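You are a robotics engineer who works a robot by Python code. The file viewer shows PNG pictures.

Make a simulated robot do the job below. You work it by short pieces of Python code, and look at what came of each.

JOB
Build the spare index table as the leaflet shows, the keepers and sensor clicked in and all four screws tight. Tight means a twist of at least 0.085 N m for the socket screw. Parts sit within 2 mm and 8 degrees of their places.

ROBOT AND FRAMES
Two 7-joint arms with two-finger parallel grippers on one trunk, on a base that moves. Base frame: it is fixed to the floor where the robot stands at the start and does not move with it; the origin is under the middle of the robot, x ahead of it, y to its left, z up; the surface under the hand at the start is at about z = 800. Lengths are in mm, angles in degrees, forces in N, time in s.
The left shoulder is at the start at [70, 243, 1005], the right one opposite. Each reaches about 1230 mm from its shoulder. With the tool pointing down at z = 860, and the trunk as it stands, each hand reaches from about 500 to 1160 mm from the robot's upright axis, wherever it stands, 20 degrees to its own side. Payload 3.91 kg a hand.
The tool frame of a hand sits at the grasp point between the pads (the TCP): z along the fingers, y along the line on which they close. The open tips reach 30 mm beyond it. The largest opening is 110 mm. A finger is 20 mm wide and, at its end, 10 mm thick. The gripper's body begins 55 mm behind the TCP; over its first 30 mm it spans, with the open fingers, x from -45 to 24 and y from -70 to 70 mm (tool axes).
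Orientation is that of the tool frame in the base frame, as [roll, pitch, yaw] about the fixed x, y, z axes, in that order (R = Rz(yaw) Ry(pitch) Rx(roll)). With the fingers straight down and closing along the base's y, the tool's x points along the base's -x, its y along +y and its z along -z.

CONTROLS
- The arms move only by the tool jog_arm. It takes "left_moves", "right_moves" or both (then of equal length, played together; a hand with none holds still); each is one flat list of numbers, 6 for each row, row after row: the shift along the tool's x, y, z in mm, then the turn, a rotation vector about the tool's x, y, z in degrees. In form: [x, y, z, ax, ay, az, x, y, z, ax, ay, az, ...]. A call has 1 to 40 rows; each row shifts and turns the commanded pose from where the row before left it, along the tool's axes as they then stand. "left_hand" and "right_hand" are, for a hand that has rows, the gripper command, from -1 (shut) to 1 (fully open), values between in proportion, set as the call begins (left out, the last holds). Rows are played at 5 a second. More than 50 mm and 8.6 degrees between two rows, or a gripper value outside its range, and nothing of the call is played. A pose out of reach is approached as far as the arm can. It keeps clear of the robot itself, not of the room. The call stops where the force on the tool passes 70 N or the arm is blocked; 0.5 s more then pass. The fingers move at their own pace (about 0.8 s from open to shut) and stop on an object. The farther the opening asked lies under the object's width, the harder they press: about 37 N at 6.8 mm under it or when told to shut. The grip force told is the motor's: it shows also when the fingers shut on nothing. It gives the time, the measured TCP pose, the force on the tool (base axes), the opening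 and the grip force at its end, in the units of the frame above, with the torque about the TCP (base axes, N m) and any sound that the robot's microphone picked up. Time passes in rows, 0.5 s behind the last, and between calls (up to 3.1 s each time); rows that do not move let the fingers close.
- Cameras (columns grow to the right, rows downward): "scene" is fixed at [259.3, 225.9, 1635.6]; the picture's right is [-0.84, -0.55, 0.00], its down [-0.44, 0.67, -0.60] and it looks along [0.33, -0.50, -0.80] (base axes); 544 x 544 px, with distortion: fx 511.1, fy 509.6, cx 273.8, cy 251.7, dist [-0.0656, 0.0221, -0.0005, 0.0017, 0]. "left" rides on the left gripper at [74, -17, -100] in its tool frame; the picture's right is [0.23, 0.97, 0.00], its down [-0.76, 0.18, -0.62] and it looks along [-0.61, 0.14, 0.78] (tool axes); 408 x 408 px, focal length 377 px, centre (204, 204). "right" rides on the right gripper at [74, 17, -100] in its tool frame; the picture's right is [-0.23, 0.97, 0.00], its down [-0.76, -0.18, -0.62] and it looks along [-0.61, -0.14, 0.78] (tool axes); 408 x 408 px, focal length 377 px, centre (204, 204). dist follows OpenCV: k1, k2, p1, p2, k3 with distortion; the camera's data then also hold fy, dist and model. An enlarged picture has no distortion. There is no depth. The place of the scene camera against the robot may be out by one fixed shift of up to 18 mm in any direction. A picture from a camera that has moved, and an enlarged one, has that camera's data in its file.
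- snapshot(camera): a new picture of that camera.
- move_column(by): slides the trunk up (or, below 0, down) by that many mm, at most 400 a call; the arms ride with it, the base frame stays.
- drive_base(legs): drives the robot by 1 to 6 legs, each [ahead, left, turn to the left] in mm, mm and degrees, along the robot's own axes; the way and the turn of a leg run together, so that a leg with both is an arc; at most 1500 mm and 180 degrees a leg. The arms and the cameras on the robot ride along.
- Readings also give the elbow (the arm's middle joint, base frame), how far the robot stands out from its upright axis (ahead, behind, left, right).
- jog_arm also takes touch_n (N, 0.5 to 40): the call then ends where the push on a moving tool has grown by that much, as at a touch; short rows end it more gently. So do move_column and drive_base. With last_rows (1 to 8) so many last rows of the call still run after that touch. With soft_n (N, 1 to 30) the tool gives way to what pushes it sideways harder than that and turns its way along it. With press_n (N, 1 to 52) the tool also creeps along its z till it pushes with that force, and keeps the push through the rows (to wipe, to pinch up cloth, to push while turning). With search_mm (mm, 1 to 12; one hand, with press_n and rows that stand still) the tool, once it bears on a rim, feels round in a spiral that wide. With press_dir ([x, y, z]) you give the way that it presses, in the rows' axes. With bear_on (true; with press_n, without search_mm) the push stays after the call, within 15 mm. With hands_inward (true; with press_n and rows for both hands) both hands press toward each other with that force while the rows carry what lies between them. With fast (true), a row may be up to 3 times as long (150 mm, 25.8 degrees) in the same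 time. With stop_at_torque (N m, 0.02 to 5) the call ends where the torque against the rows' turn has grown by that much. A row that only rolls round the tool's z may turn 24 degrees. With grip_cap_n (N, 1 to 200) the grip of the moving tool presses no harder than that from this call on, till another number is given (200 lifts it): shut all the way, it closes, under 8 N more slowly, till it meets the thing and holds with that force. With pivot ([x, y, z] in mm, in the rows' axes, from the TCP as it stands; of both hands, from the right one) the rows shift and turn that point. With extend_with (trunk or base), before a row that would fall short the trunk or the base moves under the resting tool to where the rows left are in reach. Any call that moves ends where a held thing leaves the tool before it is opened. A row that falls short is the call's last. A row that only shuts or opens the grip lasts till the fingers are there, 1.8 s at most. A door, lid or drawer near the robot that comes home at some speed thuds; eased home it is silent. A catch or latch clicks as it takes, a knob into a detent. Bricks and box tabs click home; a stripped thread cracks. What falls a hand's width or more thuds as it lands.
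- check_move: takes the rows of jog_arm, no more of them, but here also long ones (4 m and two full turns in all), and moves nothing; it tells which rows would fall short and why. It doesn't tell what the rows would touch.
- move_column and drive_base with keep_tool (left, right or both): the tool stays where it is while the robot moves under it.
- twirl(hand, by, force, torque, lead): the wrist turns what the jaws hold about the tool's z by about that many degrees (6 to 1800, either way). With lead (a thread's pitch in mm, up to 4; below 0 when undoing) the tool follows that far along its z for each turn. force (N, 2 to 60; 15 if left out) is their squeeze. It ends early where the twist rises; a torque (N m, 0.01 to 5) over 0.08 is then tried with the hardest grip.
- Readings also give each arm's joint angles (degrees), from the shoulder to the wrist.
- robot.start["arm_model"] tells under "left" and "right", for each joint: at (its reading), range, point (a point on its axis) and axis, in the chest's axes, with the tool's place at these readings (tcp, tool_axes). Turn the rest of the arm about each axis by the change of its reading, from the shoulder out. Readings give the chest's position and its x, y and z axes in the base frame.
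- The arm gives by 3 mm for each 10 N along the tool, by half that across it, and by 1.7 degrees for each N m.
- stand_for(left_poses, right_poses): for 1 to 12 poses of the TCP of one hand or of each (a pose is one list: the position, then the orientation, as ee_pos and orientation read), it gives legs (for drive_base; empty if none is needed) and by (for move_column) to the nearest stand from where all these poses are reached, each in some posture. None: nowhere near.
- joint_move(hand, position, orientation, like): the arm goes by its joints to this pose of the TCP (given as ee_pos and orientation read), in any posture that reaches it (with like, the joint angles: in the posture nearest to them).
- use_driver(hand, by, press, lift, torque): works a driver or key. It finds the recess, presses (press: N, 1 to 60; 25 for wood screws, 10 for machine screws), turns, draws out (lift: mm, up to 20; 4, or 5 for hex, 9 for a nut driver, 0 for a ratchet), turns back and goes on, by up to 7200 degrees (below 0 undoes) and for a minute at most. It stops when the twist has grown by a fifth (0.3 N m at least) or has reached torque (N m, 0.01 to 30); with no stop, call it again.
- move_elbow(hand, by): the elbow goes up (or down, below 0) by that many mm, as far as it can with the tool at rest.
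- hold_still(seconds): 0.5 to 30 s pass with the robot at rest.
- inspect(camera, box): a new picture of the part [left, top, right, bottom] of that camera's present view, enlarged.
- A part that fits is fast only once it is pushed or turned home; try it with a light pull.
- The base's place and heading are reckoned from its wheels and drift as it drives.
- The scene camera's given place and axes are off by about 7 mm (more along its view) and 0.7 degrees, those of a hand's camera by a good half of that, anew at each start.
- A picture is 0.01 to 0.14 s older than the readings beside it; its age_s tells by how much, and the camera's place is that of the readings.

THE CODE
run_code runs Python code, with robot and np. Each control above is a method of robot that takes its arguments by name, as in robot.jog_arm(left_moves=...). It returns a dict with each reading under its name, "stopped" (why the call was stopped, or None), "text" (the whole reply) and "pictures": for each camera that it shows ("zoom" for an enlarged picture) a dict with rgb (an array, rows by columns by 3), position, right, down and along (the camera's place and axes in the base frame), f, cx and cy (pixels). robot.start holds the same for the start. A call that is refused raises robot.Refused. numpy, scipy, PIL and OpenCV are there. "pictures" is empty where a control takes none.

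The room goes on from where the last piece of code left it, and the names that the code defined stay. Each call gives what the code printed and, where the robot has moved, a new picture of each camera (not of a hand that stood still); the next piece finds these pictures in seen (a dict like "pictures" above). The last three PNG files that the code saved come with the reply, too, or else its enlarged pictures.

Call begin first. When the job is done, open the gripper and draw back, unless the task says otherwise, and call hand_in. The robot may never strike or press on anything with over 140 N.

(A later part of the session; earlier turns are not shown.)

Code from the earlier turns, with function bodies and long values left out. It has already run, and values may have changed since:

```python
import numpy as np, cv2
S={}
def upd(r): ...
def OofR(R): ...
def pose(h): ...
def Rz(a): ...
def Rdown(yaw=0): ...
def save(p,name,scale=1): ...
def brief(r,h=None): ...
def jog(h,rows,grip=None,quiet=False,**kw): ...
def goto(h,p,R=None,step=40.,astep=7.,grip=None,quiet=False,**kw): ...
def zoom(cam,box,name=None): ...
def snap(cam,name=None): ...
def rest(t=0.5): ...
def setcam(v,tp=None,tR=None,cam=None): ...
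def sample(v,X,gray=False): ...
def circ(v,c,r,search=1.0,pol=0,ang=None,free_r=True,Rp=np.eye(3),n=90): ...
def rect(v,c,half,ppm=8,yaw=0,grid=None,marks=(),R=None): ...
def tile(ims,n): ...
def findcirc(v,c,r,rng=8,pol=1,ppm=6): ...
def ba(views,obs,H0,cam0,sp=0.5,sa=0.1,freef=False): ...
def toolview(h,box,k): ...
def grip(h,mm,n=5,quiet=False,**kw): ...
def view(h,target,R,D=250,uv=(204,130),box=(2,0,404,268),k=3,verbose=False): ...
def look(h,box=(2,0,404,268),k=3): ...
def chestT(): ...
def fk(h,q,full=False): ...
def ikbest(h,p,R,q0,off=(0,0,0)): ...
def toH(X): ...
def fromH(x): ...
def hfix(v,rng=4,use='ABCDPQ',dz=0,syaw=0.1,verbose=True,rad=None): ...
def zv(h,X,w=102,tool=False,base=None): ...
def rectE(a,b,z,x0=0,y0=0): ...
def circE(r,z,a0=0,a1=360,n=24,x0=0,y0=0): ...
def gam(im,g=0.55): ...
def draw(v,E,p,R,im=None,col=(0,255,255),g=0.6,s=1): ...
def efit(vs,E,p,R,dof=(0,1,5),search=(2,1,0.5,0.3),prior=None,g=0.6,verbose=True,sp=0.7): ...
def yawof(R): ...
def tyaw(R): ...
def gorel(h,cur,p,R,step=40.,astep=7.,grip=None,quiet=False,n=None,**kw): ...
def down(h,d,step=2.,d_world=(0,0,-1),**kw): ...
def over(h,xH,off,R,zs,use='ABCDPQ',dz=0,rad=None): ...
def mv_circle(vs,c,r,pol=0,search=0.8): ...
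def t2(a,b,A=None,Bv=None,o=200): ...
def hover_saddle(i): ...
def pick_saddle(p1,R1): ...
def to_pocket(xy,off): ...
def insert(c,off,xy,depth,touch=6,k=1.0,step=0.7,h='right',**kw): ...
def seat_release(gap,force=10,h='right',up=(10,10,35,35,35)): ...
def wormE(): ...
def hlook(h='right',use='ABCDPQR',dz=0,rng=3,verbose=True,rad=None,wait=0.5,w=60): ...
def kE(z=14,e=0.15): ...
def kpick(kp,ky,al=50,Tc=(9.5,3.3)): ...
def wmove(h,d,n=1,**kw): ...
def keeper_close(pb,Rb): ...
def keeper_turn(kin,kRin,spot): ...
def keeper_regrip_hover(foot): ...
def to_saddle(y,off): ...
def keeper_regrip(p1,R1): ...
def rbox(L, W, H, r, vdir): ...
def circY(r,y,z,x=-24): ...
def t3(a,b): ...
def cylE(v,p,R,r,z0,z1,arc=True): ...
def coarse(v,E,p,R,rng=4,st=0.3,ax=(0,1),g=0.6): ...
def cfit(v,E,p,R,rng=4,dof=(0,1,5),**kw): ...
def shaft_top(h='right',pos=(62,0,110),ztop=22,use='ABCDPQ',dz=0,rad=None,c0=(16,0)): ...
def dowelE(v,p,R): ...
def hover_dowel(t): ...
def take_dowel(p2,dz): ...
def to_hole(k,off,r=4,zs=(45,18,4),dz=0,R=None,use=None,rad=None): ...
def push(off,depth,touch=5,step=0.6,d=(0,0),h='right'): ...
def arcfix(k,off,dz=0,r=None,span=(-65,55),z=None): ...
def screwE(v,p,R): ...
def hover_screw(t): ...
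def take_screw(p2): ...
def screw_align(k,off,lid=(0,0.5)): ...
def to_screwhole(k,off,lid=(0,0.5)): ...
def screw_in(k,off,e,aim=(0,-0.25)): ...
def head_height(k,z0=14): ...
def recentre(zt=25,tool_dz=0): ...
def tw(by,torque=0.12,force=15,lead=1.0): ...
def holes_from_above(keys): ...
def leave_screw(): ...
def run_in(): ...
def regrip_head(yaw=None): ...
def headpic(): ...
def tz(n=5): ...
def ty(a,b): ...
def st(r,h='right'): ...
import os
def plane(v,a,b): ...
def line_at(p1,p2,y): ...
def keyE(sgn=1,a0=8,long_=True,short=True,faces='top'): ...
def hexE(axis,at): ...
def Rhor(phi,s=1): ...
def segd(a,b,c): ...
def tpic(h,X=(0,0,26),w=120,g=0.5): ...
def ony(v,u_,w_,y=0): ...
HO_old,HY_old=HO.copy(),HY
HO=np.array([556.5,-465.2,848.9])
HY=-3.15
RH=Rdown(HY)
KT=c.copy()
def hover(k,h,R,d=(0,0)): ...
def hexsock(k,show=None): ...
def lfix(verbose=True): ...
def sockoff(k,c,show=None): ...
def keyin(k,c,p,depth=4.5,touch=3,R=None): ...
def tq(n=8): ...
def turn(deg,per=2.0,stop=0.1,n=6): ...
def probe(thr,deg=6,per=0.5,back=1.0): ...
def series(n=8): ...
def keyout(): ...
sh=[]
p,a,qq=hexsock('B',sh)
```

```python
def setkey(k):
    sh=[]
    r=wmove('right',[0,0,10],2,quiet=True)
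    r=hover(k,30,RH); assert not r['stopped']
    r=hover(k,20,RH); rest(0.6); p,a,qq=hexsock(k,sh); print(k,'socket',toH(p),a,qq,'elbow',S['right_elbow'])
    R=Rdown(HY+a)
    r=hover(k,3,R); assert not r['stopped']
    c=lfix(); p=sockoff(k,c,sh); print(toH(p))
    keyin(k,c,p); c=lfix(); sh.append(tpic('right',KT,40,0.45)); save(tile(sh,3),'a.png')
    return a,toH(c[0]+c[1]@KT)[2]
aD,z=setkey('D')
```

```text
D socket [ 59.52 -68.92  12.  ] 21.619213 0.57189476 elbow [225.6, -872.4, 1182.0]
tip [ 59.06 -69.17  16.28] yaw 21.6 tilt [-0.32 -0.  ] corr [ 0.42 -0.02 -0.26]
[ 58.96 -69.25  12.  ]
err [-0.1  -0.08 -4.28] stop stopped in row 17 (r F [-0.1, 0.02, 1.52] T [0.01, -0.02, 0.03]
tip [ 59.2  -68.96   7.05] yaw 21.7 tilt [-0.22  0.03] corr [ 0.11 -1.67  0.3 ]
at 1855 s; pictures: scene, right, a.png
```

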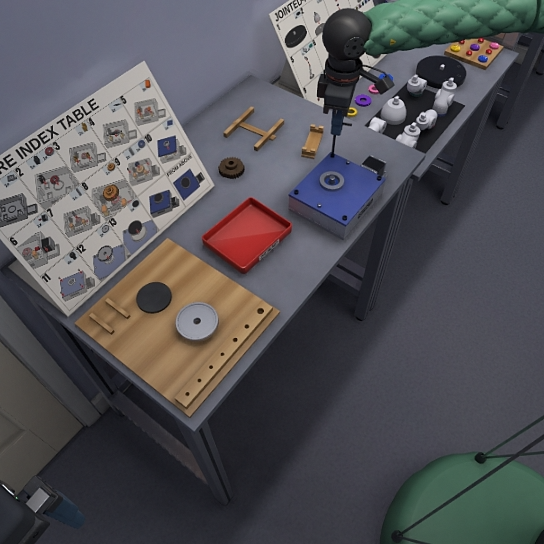

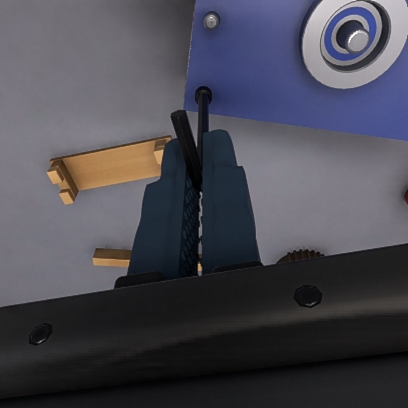

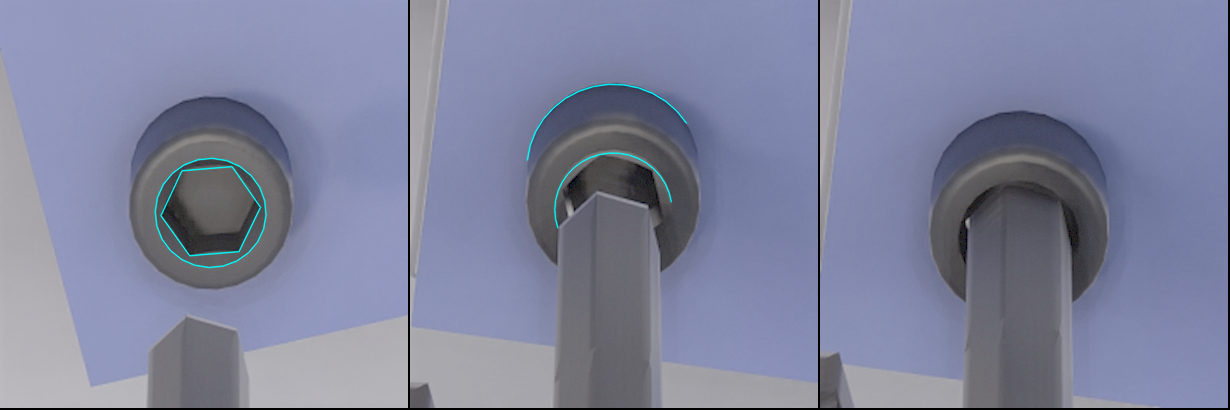

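```python
def tighten(thrs=(0.08,0.12,0.16,0.16),maxn=4):
    first=True
    for thr in thrs:
        for i in range(maxn):
            r=probe(thr,deg=36,per=1.0,back=0 if first else 1.5); first=False
            if r['stopped']: break
        else: print('no stop'); return False
        if 'torque grew' not in r['stopped']: print(r['stopped']); return False
    return True
ok=tighten()
sh=[tpic('right',KT,40,0.45)]
if ok:
    keyout(); rest(0.6); p,a,qq=hexsock('D',sh); print('socket',a,qq)
save(tile(sh,2),'a.png')
```

```text
thr 0.08 from 21.6 to 9.8 T0 0.0 Tend 0.06 F [-1.1, -0.5, 0.5] stopped in row 13 (r 
thr 0.12 from 11.1 to -4.7 T0 0.02 Tend 0.01 F [1.0, -0.1, 0.5] stopped in row 18 (r 
thr 0.16 from -3.3 to -17.9 T0 -0.03 Tend 0.09 F [-0.5, -1.1, 0.0] stopped in row 16 (r 
thr 0.16 from -16.9 to -22.5 T0 -0.01 Tend 0.05 F [-0.2, -0.5, 0.6] stopped in row 8 (ri 
socket -14.0889435 0.53757834
at 1880 s; pictures: scene, right, a.png
```

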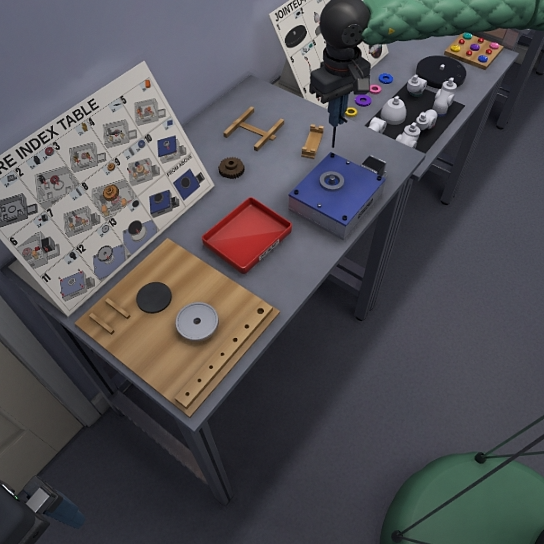

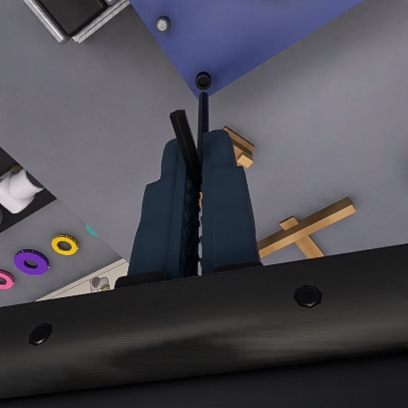

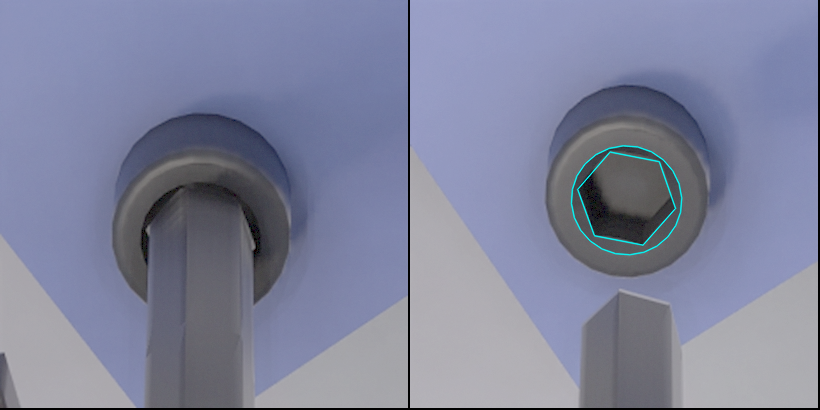

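```python
aA,z=setkey('A')
```

```text
A socket [-59.44 -67.78  12.  ] 21.901943 0.5923902 elbow [158.9, -911.6, 1175.5]
tip [-58.53 -69.72  13.98] yaw 21.4 tilt [ 0.16 -0.16] corr [-0.33 -0.13  0.33]
[-59.15 -69.12  12.  ]
err [-0.58  0.63 -1.98] stop  F [0.4, 0.64, -0.42] T [0.05, -0.02, 0.0]
tip [-59.54 -69.41   8.35] yaw 21.5 tilt [ 0.22 -0.03] corr [-0.33 -0.18 -0.31]
at 1890 s; pictures: scene, right, a.png
```

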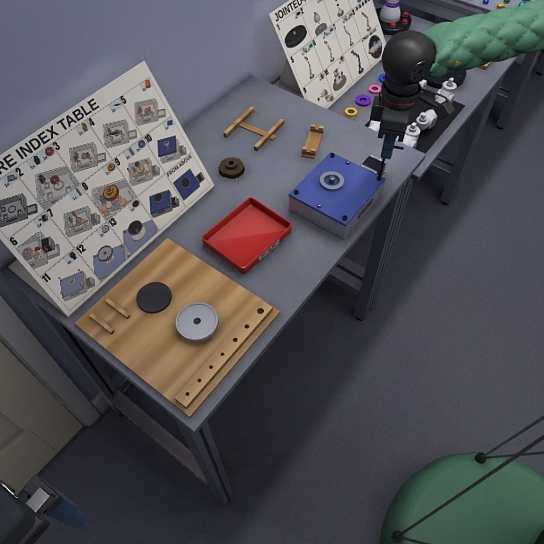

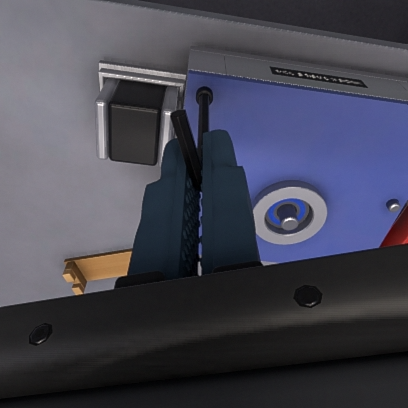

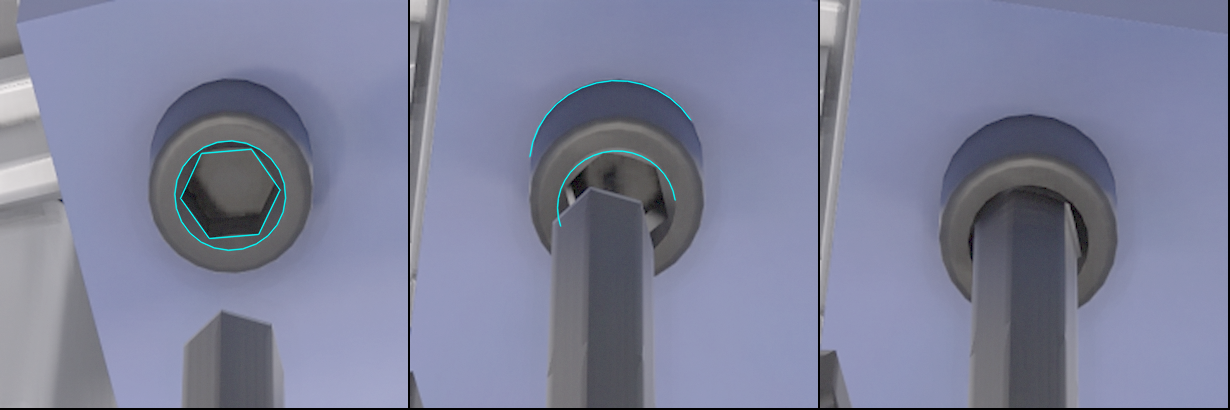

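```python
down('right',1.0,0.5,touch_n=2,quiet=True)
ok=tighten()
sh=[tpic('right',KT,40,0.45)]
if ok:
    keyout(); rest(0.6); p,a,qq=hexsock('A',sh); print('socket',a,qq)
save(tile(sh,2),'b.png')
if ok: aC,z=setkey('C')
```

```text
thr 0.08 from 21.3 to 10.7 T0 0.04 Tend 0.07 F [-1.1, 0.1, 0.4] stopped in row 12 (r 
thr 0.12 from 12.1 to -6.5 T0 0.02 Tend 0.0 F [-0.2, 0.6, 0.6] stopped in row 21 (r 
thr 0.16 from -5.4 to -20.4 T0 0.02 Tend 0.06 F [-0.8, -0.5, 0.1] stopped in row 17 (r 
thr 0.16 from -19.3 to -22.0 T0 0.02 Tend 0.02 F [0.2, 0.6, 0.3] stopped in row 4 (ri 
socket -14.4602165 0.60376734
C socket [57.72 69.19 12.  ] 26.696712 0.5968136 elbow [311.2, -804.0, 1161.6]
tip [60.31 68.97 14.6 ] yaw 27.0 tilt [-0.4   0.15] corr [ 1.5  -0.64  0.66]
[59.14 68.98 12.  ]
err [-1.17  0.08 -2.6 ] stop  F [0.16, -0.24, -0.43] T [-0.05, -0.04, 0.01]
tip [58.2  68.73 10.23] yaw 26.9 tilt [-0.4   0.15] corr [-0.62 -0.56  0.69]
at 1927 s; pictures: scene, right, b.png, a.png
```

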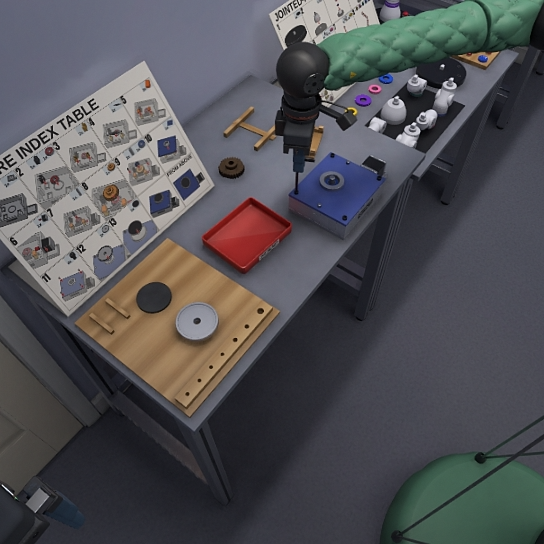

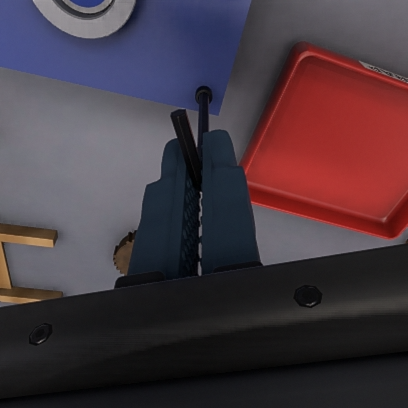

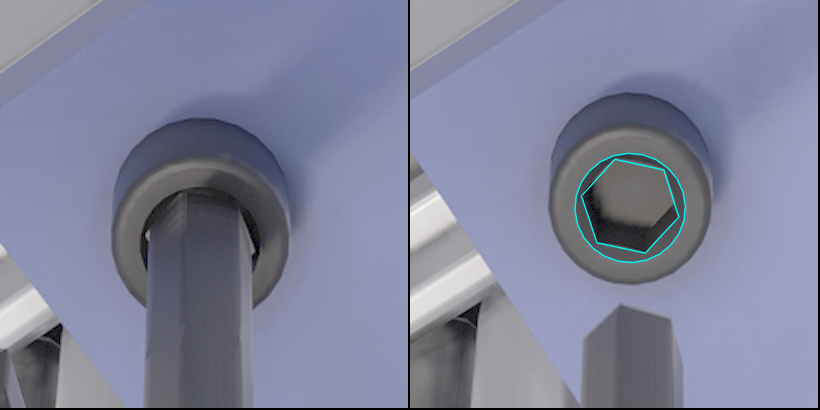

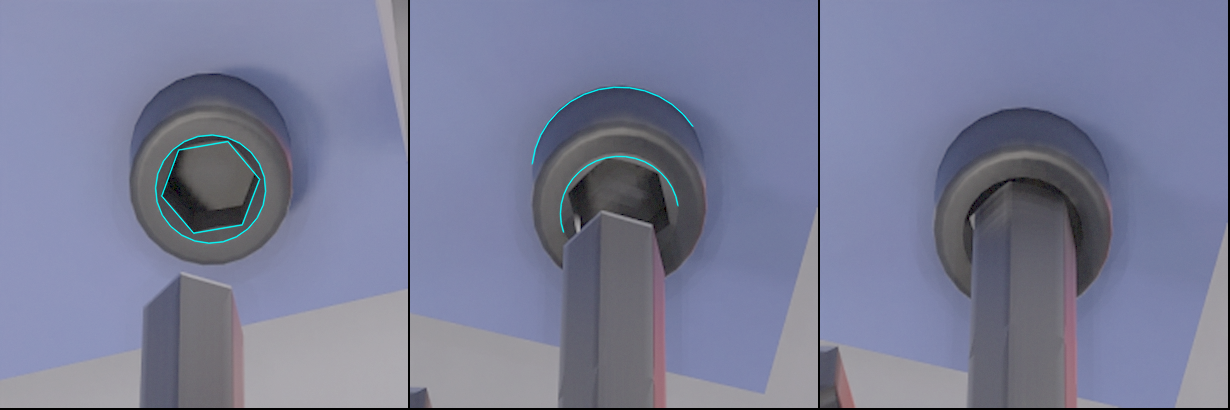

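```python
r=down('right',3.5,0.5,touch_n=2); rest(0.6); print(S['right_mean force'])
sh=[tpic('right',KT,40,0.45)]
ok=tighten()
sh.append(tpic('right',KT,40,0.45))
if ok:
    keyout(); rest(0.6); p,a,qq=hexsock('C',sh); print('socket',a,qq)
save(tile(sh,3),'b.png')
```

```text
right: p=[ 616.7 -400.5  954. ] o=[ 179.8   -0.2 -156.2] F=[-0.5 -2.3  0.5] T=[-0.06  0.02 -0.01] gap=4.1 g=37.3 t= 1928.6 STOP: stopped in row 5 (right hand): the force on the tool changed by as much as was asked; the commanded pose now lies on the row's line, as far along as the tool got {"right joints allow a turn about the tool's z of": [320.0, -20.0], 'stopped in row 5 (right hand)': "the force on the tool changed by as much as was asked; the commanded pose now lies on the row's line, as far along as the tool got"}
[-0.03, -0.63, 1.1]
thr 0.08 from 27.0 to 10.5 T0 0.01 Tend 0.01 F [0.3, -0.3, 0.6] stopped in row 19 (r 
thr 0.12 from 12.0 to -6.3 T0 0.02 Tend 0.09 F [1.1, 1.1, 0.4] stopped in row 19 (r 
thr 0.16 from -4.7 to -21.7 T0 0.06 Tend 0.02 F [0.1, 0.3, 0.9] stopped in row 19 (r 
thr 0.16 from -20.5 to -22.7 T0 -0.01 Tend 0.08 F [-0.2, 0.1, 1.3] stopped in row 4 (ri 
socket -13.602051 0.566501
at 1956 s; pictures: scene, right, b.png
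```

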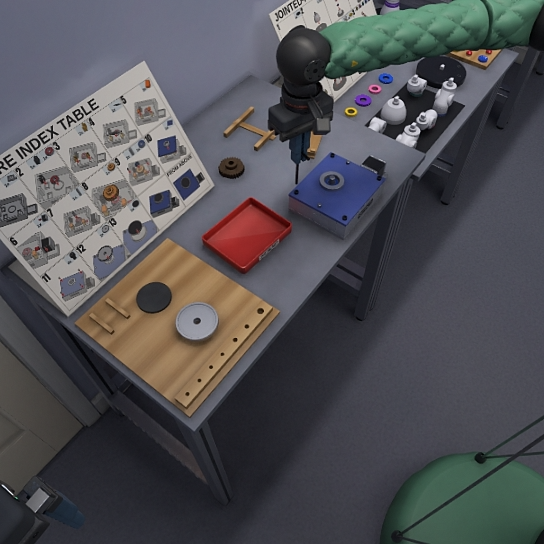

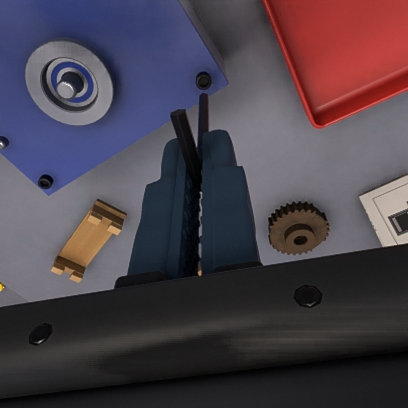

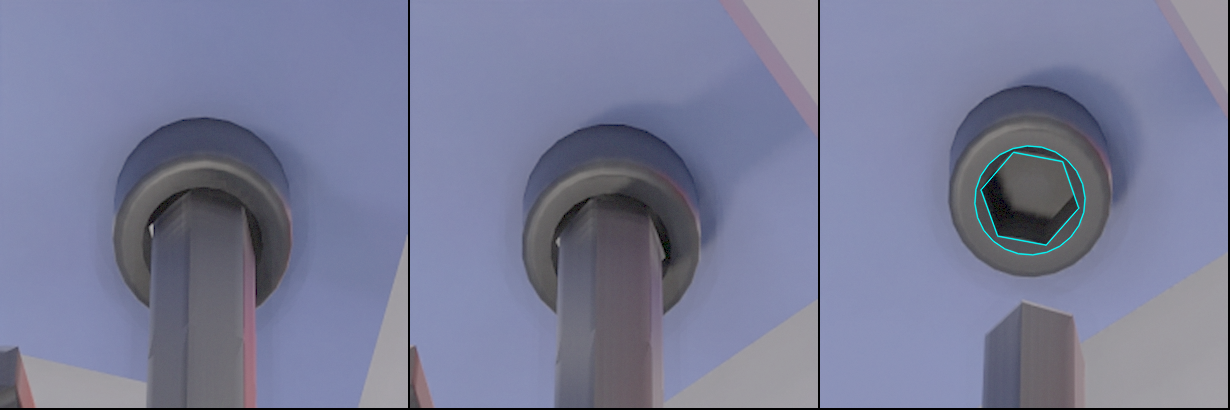

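```python
def old2new(X): return HO+Rz(HY-HY_old)@(np.array(X,float)-HO_old)
KB=old2new([516,-289,803.3]); KTip=old2new([515.6,-197.4,803.3]); print(KB,KTip)
r=goto('right',[540,-400,1110],Rdown(-20),step=20); print(r['right_joint angles'],r['right_elbow'])
RHb=Rhor(90.6,-1); print(RHb)
for q0 in ([90,55,-125,115,-150,-35,100],[40,55,-60,110,-20,35,-20]):
    for P in ([500,-330,1100],[516,-295,985]):
        o=ikbest('right',P,RHb,q0); print(P,o[0],round(o[1]),o[2],o[3],round(o[4],1))
o=ikbest('left',KB+[0,52,210],Rdown(90.6),S['left_joint angles']); print(o)
o=ikbest('left',KB+[0,52,28],Rdown(90.6),o[0]); print(o)
```

```text
[ 518.21 -287.81  804.98] [ 517.24 -196.22  804.98]
right: p=[ 539.3 -399.5 1110.6] o=[179.8  -0.1 160.2] F=[ 0.1 -0.2  0. ] T=[ 0.01 -0.01  0.  ] gap=4.1 g=36.7 t= 1957.7   {"right joints allow a turn about the tool's z of": [270.0, -70.0]}
[92.0, 53.2, -78.3, 116.8, -83.0, 100.9, -95.8] [285.3, -826.6, 1203.0]
[[ 1.   -0.   -0.01]
 [ 0.01 -0.    1.  ]
 [-0.   -1.    0.  ]]
[500, -330, 1100] [ 115.91   61.31 -131.65  120.31 -151.28  -41.81  145.54] 13 5 [ 201.18 -873.49 1287.37] 0.0
[516, -295, 985] [ 102.12   55.08 -128.96  115.3  -147.29  -41.71  132.74] 17 5 [ 265.72 -839.46 1232.52] 0.0
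[500, -330, 1100] [ 52.    63.09 -54.49 120.28 -23.7   40.38  13.14] 24 4 [ 162.35 -881.84 1035.19] 0.0
[516, -295, 985] [ 46.86  57.63 -59.83 115.27 -25.05  39.4    3.05] 29 4 [ 178.81 -853.01  982.46] 0.0
(array([ 105.87,   22.36, -105.49,  109.73,  -79.03,   76.73,   -5.33]), np.float64(34.26938161039227), 4, array([ 431.6 ,  245.39, 1312.57]), np.float64(0.0065378115773768375))
(array([  87.72,   22.16, -105.13,  107.06,  -96.89,   75.58,   -3.34]), np.float64(36.936873106845724), 4, array([ 448.31,  242.98, 1151.48]), np.float64(0.006064845187179659))
at 1958 s; pictures: scene, right
```

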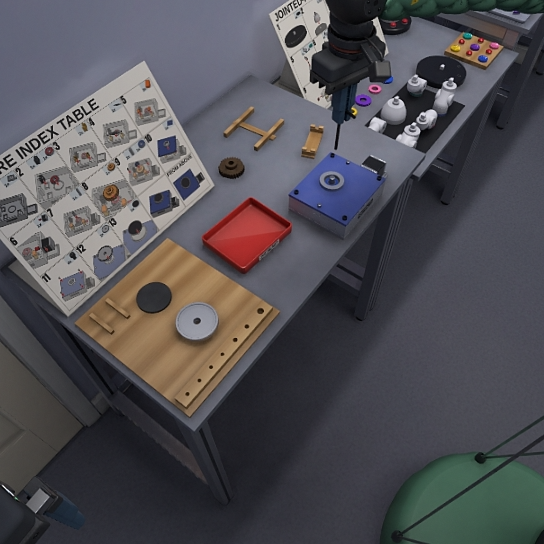

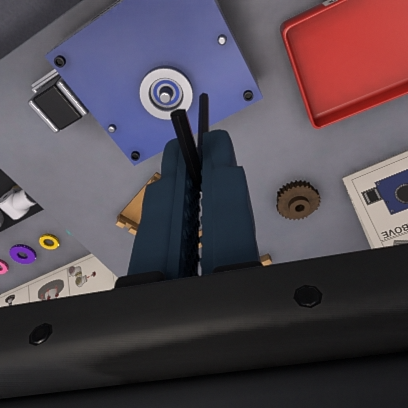

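```python
r=upd(robot.joint_move(hand='right',position=[520,-330,1110],orientation=list(OofR(RHb)),like=[54,62,-56,119,-25,40,12])); brief(r,'right'); print(r['right_elbow'],r['right_joint angles'])
assert r['right_finger_gap']>3.8 and not r['stopped']
r=goto('right',[545,-285,1000],RHb,step=15,touch_n=6); print(r['right_elbow'],r['right_joint angles'])
r=goto('left',[520,-60,1200],Rdown(70),step=30,quiet=True); print(r['left_elbow'],r['left_joint angles'],r['stopped'])
pr,Rr=pose('right'); G=pr+Rr@np.array([KT[0],KT[1],KT[2]-91.6+52]); print(G)
r=goto('left',G+[0,0,100],Rdown(90.6),step=20,grip=2*26/110-1,touch_n=6); print(r['left_elbow'],r['left_joint angles'])
```

```text
right: p=[ 520.  -329.7 1110.9] o=[-90.    0.3   0.8] F=[-0.5  0.6  0.3] T=[ 0.   -0.01  0.01] gap=4.1 g=37.1 t= 1962.3   
[178.6, -897.5, 1104.7] [71.5, 65.4, -75.3, 118.7, -9.9, 38.6, 2.6]
right: p=[ 545.9 -286.4  999.2] o=[-90.    0.1   0.6] F=[-0.4 -0.6  0.4] T=[-0.02 -0.06  0.02] gap=4.1 g=36.7 t= 1967.5   {"right joints allow a turn about the tool's z of": [230.0, -210.0]}
[218.9, -860.7, 1048.9] [63.8, 58.4, -77.2, 113.4, -11.4, 36.7, -6.4]
[301.5, 397.8, 1409.7] [122.4, 41.0, -104.7, 114.9, -65.7, 86.7, -40.0] None
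[ 541.5  -228.48  999.  ]
left: p=[ 542.7 -228.2 1099.7] o=[179.9   0.1 -89.8] F=[-0.1 -0.1  0.5] T=[-0.04 -0.03 -0.01] gap=26.0 g=0.1 t= 1980.0   {"left joints allow a turn about the tool's z of": [160.0, -210.0]}
[398.0, 243.9, 1403.2] [116.4, 22.8, -108.4, 107.5, -69.1, 76.1, -11.5]
at 1980 s; pictures: scene, right, left
```

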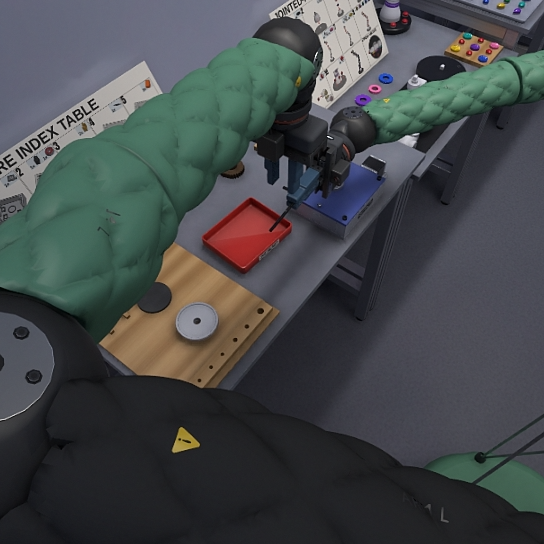

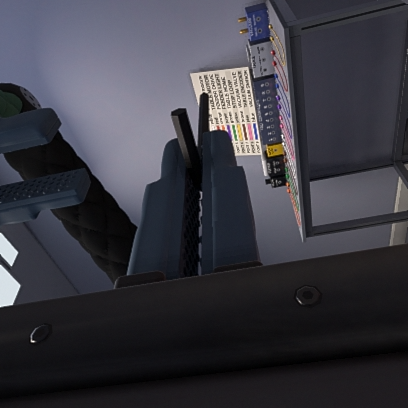

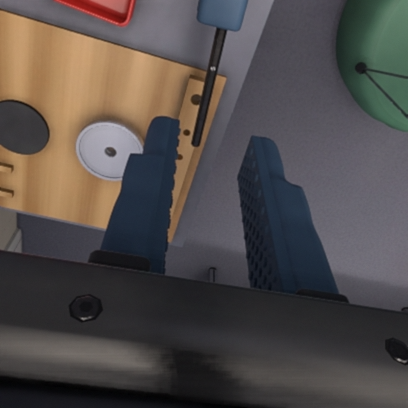

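```python
r=goto('left',G+[0,0,45],Rdown(90.6),step=8,touch_n=3,quiet=True); print(r['stopped'])
r=goto('left',G+[0,0,25.5],Rdown(90.6),step=3,touch_n=2)
rest(0.6); pl,Rl=pose('left'); pr,Rr=pose('right'); G=pr+Rr@np.array([KT[0],KT[1],KT[2]-91.6+52]); print('key in left tool',Rl.T@(G-pl))
K4=toolview('right',(90,30,290,230),4); im=gam(K4['rgb'],0.55); save(im,'a.png')
L6=toolview('left',(100,0,400,200),4); save(gam(L6['rgb'],0.55),'b.png')
```

```text
None
left: p=[ 542.1 -229.  1024.2] o=[-179.8   -0.1  -89.3] F=[ 0.2 -0.5  0.7] T=[0.   0.04 0.01] gap=26.0 g=0.1 t= 1984.6   {"left joints allow a turn about the tool's z of": [160.0, -210.0]}
key in left tool [-0.67  0.68 25.09]
at 1985 s; pictures: scene, left, a.png, b.png
```

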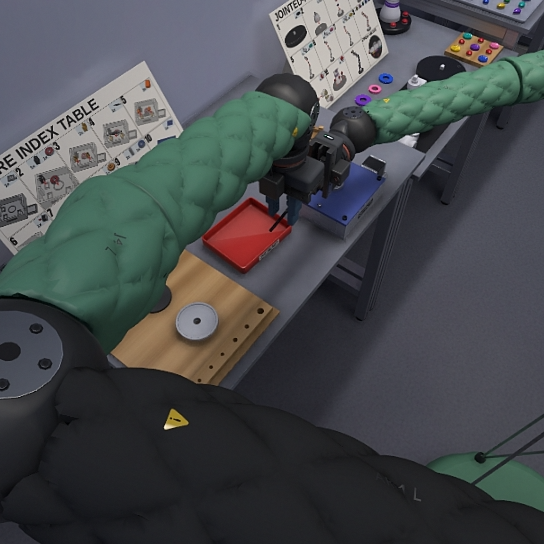

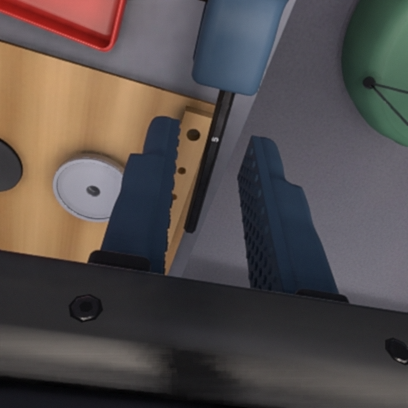

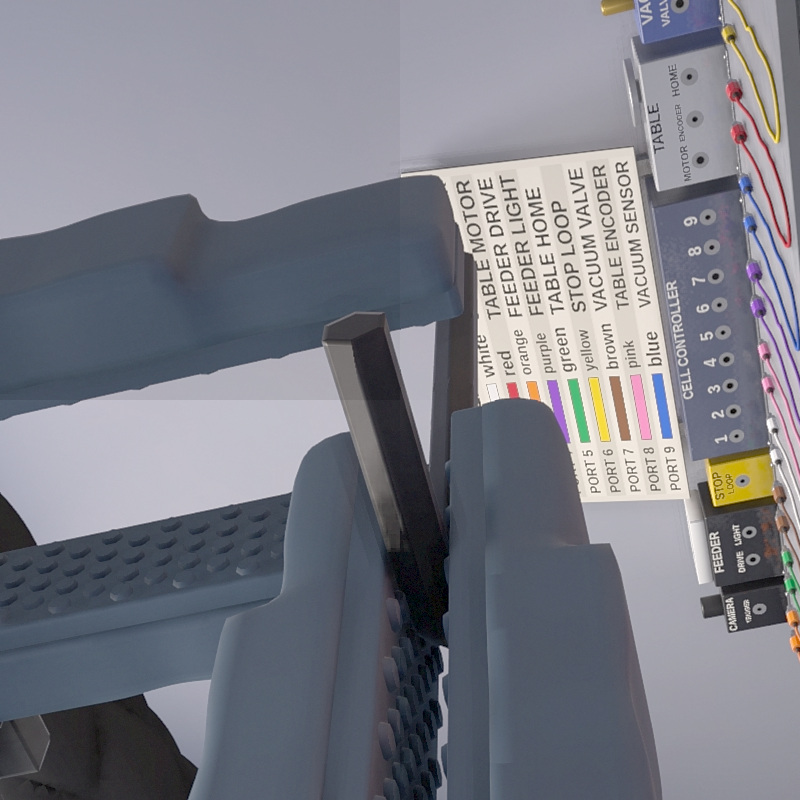

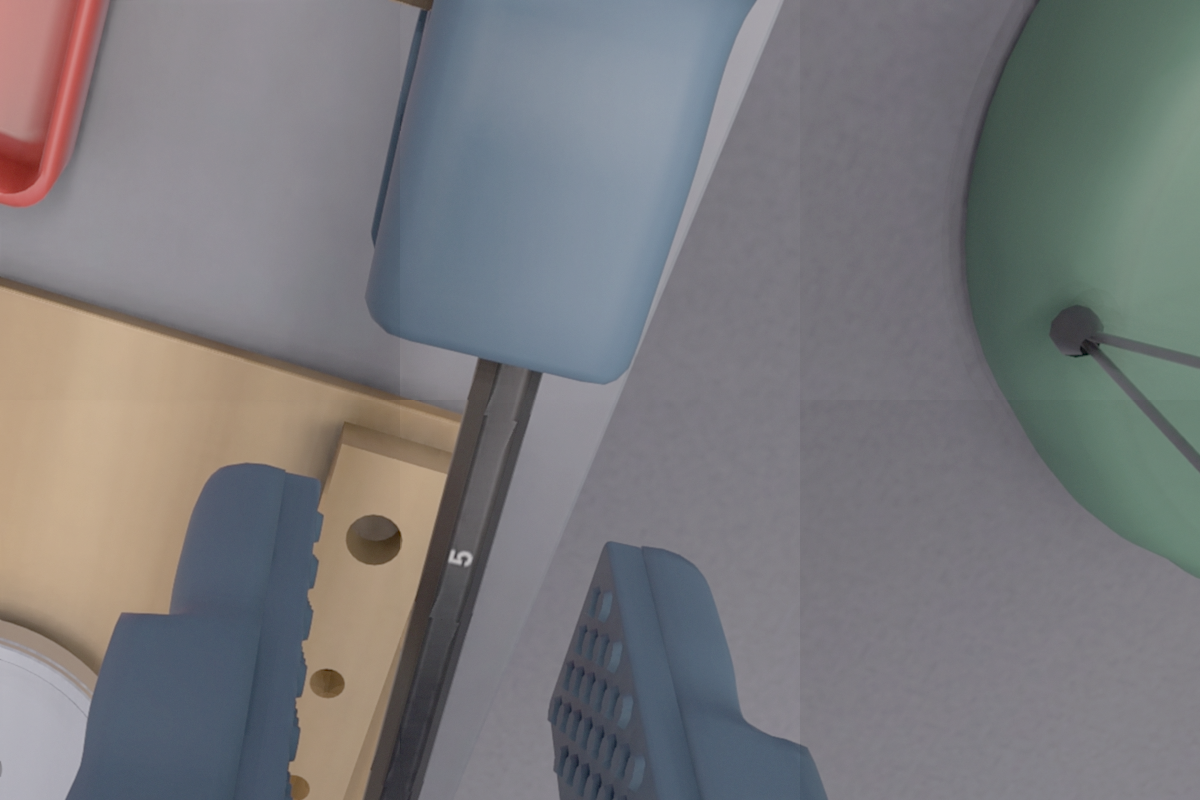

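```python
r=grip('left',11,3,quiet=True); r=grip('left',2.5,6); brief(r)
v=zv('right',[-2.6,0,58],70,tool=True); im=gam(v['rgb'],0.5)
pl,Rl=pose('left'); pr,Rr=pose('right')
E=[([a,b,30],[c,d_,30]) for a,b,c,d_ in ((-9,2.6,9,2.6),(-9,-2.6,9,-2.6),(9,2.6,9,10),(9,-2.6,9,-10))]
im=draw(v,E,Rr.T@(pl-pr),Rr.T@Rl,g=0.5,s=2); save(im,'a.png')
save(tpic('left',(20,0,26),200),'b.png',2)
```

```text
left: p=[ 541.3 -230.  1024.5] o=[-180.     0.   -88.9] F=[0.7 0.3 0.7] T=[-0.05  0.    0.04] gap=4.9 g=12.8 t= 1987.8   {"left joints allow a turn about the tool's z of": [160.0, -210.0]}
left: p=[ 541.3 -230.  1024.5] o=[-180.     0.   -88.9] F=[0.7 0.3 0.7] T=[-0.05  0.    0.04] gap=4.9 g=12.8 | right: p=[ 544.7 -287.   999.1] o=[-90.    0.1   0.5] F=[ 0.5  0.3 -0.3] T=[-0.01 -0.01 -0.03] gap=4.1 g=37.0 t= 1987.8   {"left joints allow a turn about the tool's z of": [160.0, -210.0]}
at 1988 s; pictures: scene, left, a.png, b.png
```

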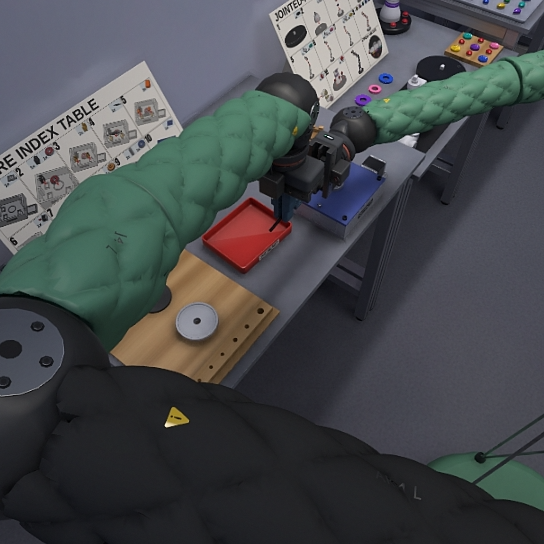

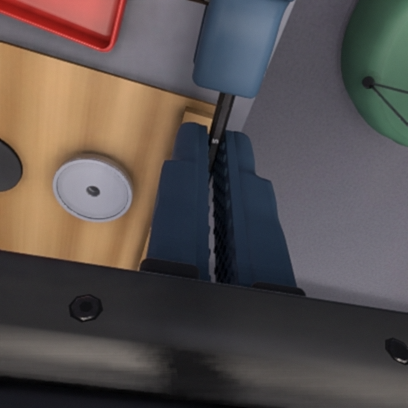

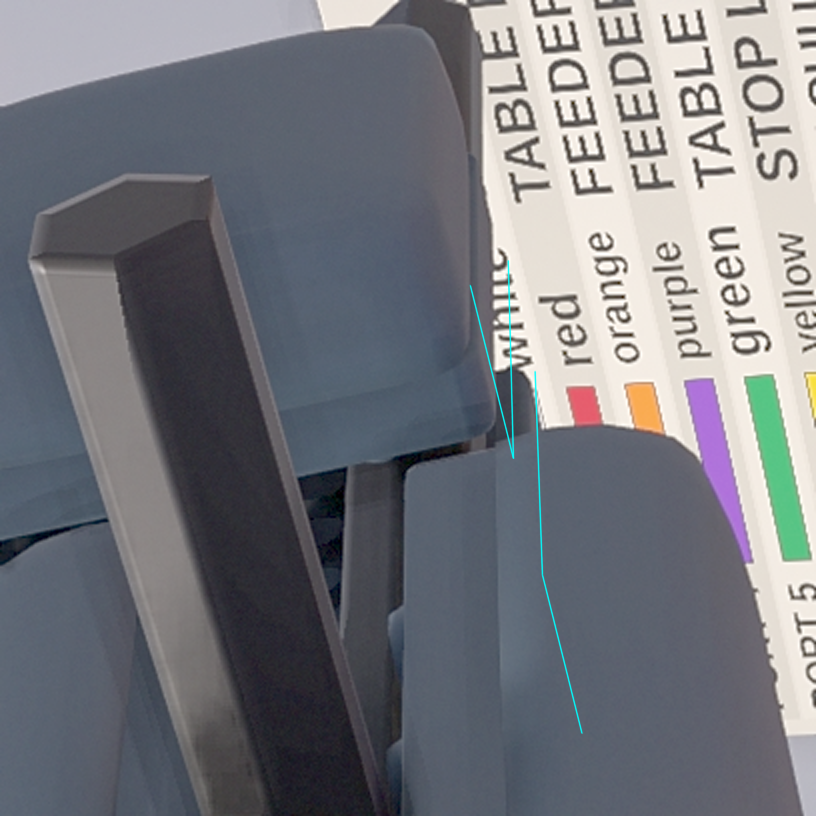

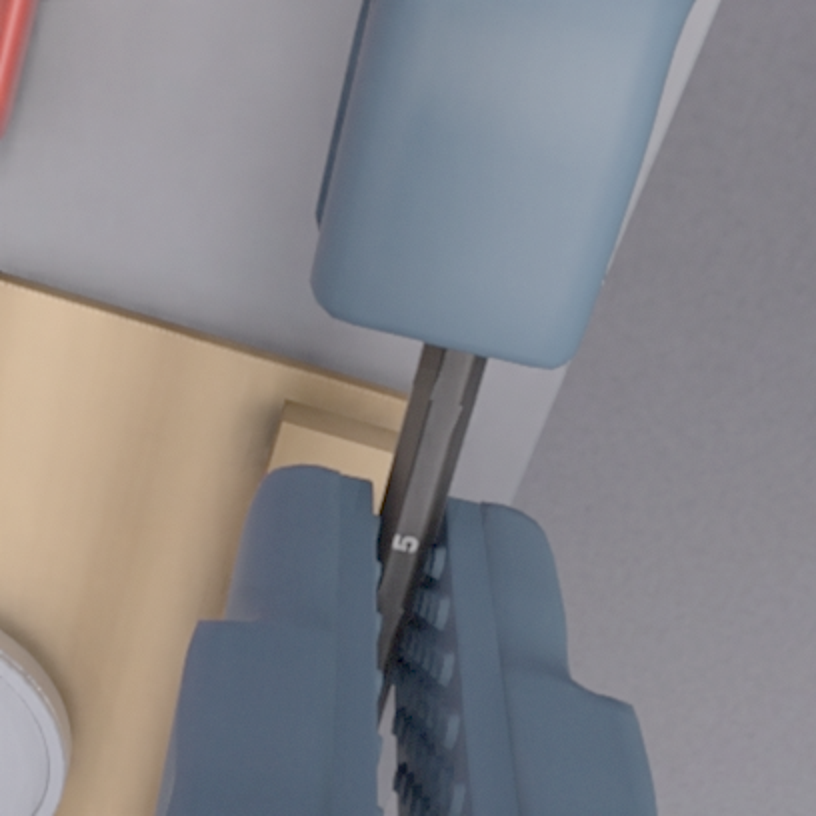

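```python
r=grip('right',10,4); rest(3); ims=[tpic('left',(20,0,26),200)]; print(S['left_finger_gap'],S['left_grasp_force'])
r=grip('right',28,3,quiet=True)
r=jog('right',[[0,0,-5,0,0,0]]*10,touch_n=2); ims.append(tpic('left',(20,0,26),200))
assert not r['stopped']
r=wmove('right',[-30,-130,60],6); ims.append(tpic('left',(20,0,26),200)); print(S['left_finger_gap'],r['right_elbow'])
save(tile(ims,3),'a.png')
```

```text
right: p=[ 545.3 -286.3  999.9] o=[-89.9   0.2   0.5] F=[0.3 0.  0.4] T=[-0.03  0.01  0.  ] gap=10.2 g=0.1 t= 1989.8   {"right joints allow a turn about the tool's z of": [230.0, -210.0]}
4.9 12.6
right: p=[ 545.4 -335.7 1000.2] o=[-90.3  -0.1   0.4] F=[0.7 0.8 0.3] T=[ 0.02 -0.02  0.03] gap=28.3 g=0.1 t= 1996.2   {"right joints allow a turn about the tool's z of": [220.0, -210.0]}
right: p=[ 516.2 -464.1 1058.4] o=[-90.3  -0.1   0.4] F=[0.1 0.  0.1] T=[0.01 0.02 0.  ] gap=28.3 g=0.0 t= 1997.9   {"right joints allow a turn about the tool's z of": [190.0, -220.0]}
4.9 [92.9, -930.7, 1113.3]
at 1998 s; pictures: scene, right, a.png
```

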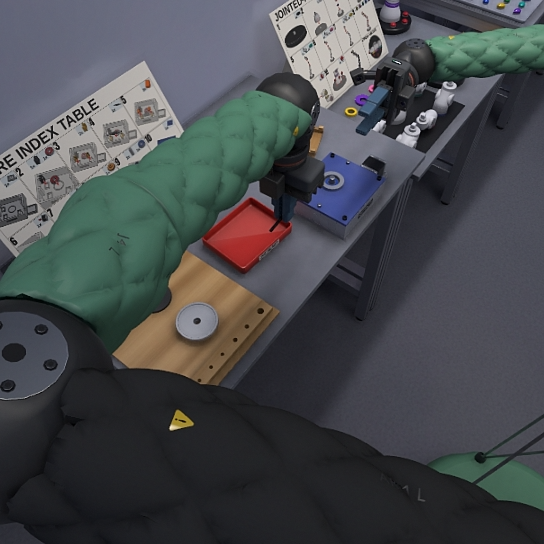

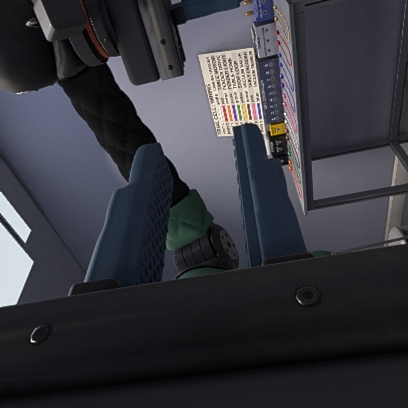

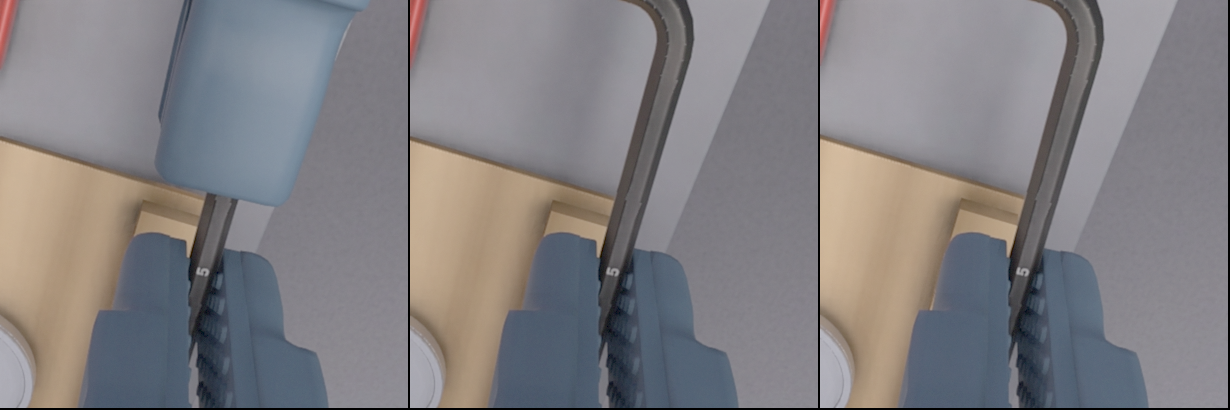

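```python
tg=KB+(KTip-KB)*52/91.6
r=goto('left',[tg[0]+8,tg[1],880],Rdown(90.6),step=10,touch_n=5); assert not r['stopped'] and r['left_finger_gap']>4.2
r=goto('left',[tg[0],tg[1],842],Rdown(90.6),step=4,touch_n=3); assert not r['stopped'] and r['left_finger_gap']>4.2
r=down('left',18,0.6,touch_n=2); rest(0.6); print(S['left_mean force'])
ims=[tpic('left',(20,0,26),200)]
r=grip('left',9,4,quiet=True); r=grip('left',22,3,quiet=True); ims.append(tpic('left',(20,0,26),200))
r=wmove('left',[0,0,20],6,quiet=True); r=wmove('left',[0,-30,80],5)
save(tile(ims,2),'a.png')
```

```text
left: p=[ 527.5 -236.9  880. ] o=[-179.8   -0.4  -89.7] F=[-0.3  0.1 -0.7] T=[ 0.    0.02 -0.03] gap=4.9 g=12.9 t= 2004.1   {"left joints allow a turn about the tool's z of": [160.0, -180.0]}
left: p=[ 517.8 -235.3  843.8] o=[179.8   0.  -89.5] F=[-0.9  0.1  0.2] T=[-0.01 -0.01  0.01] gap=4.9 g=12.8 t= 2006.6   {"left joints allow a turn about the tool's z of": [160.0, -180.0]}
left: p=[ 516.2 -235.6  830.3] o=[179.8   0.2 -89.1] F=[-0.2  0.   1.5] T=[0.03 0.02 0.  ] gap=4.9 g=12.6 t= 2011.8 STOP: stopped in row 24 (left hand): the force on the tool changed by as much as was asked; the commanded pose now lies on the row's line, as far along as the tool got {"left joints allow a turn about the tool's z of": [170.0, -170.0], 'stopped in row 24 (left hand)': "the force on the tool changed by as much as was asked; the commanded pose now lies on the row's line, as far along as the tool got"}
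[0.16, 0.63, 0.85]
left: p=[ 516.1 -264.6  930.3] o=[179.8   0.3 -89.1] F=[0.5 0.1 0.4] T=[ 0.    0.03 -0.01] gap=22.0 g=0.1 t= 2017.8   {"left joints allow a turn about the tool's z of": [170.0, -200.0]}
at 2018 s; pictures: scene, left, a.png
```

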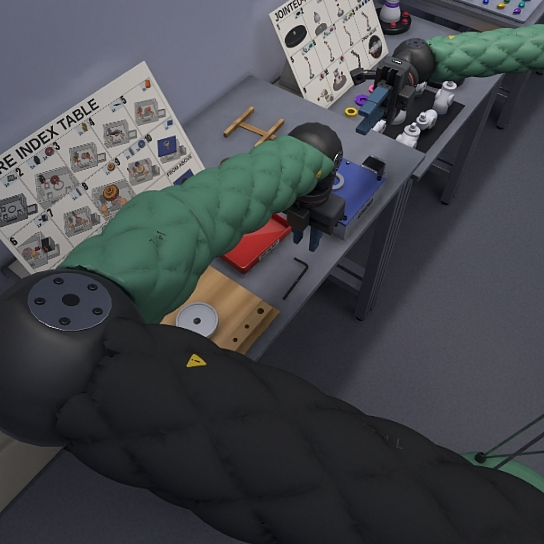

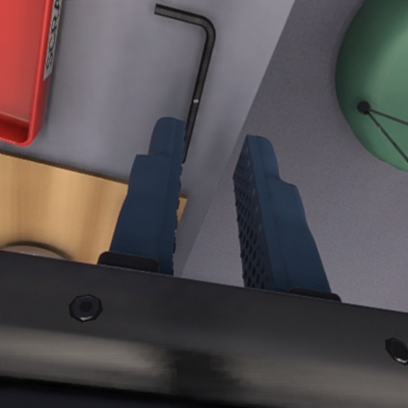

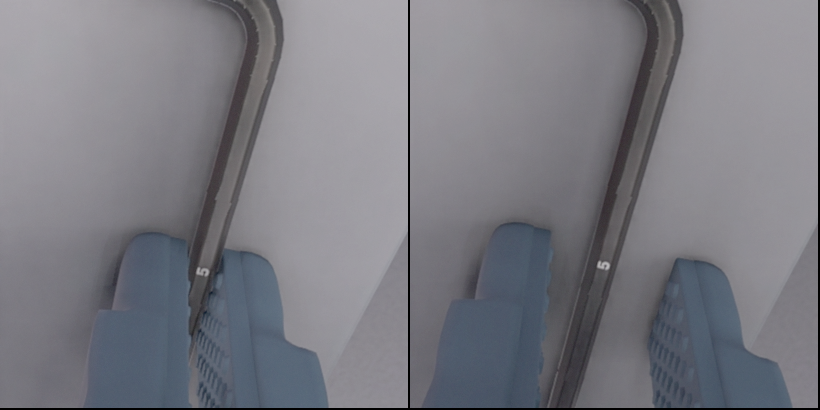

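```python
r=goto('left',[516,-200,1100],Rdown(80),step=30,quiet=True); r=goto('left',[430,330,1200],Rdown(0),step=35,grip=1.0,quiet=True); print(r['stopped'],r['left_elbow'])
o=ikbest('right',[530,-420,1060],Rdown(0),[95,58,-92,118,-85,92,-115]); print(o)
r=upd(robot.joint_move(hand='right',position=[530,-420,1060],orientation=list(OofR(Rdown(0))),like=list(o[0]))); brief(r,'right'); print(r['right_elbow'],r['right_joint angles'])
r=grip('right',110,2,quiet=True)
sc2=snap('scene'); s0=robot.start['pictures']['scene']
save(tile([s0['rgb'][200:420,130:400].astype(np.uint8),sc2['rgb'][200:420,130:400].astype(np.uint8)],2),'a.png',2.2)
z=zoom('scene',[40,170,220,310],'b.png')
print([f for f in os.listdir('.')])
```

```text
None [24.8, 598.4, 1241.4]
(array([ 110.79,   54.82, -108.09,  118.07,  -79.83,   83.65, -119.18]), np.float64(25.9295786898315), 4, array([ 255.87, -835.96, 1298.69]), np.float64(0.00850450306650591))
right: p=[ 530.2 -420.6 1060.2] o=[-179.8   -0.2  179.9] F=[ 0.1 -0.6  0.8] T=[ 0.02 -0.01  0.01] gap=28.3 g=0.0 t= 2028.3   
[252.2, -845.3, 1278.7] [107.9, 55.9, -103.4, 119.0, -80.8, 86.5, -118.1]
['now.json', '.link', '.new', 'a.png', '.mark', 'c.png', '.shown', 'views.pk', 'lib.py', 'printed.txt', 'pics', 'b.png']
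at 2030 s; pictures: scene, right, left, a.png, b.png
```

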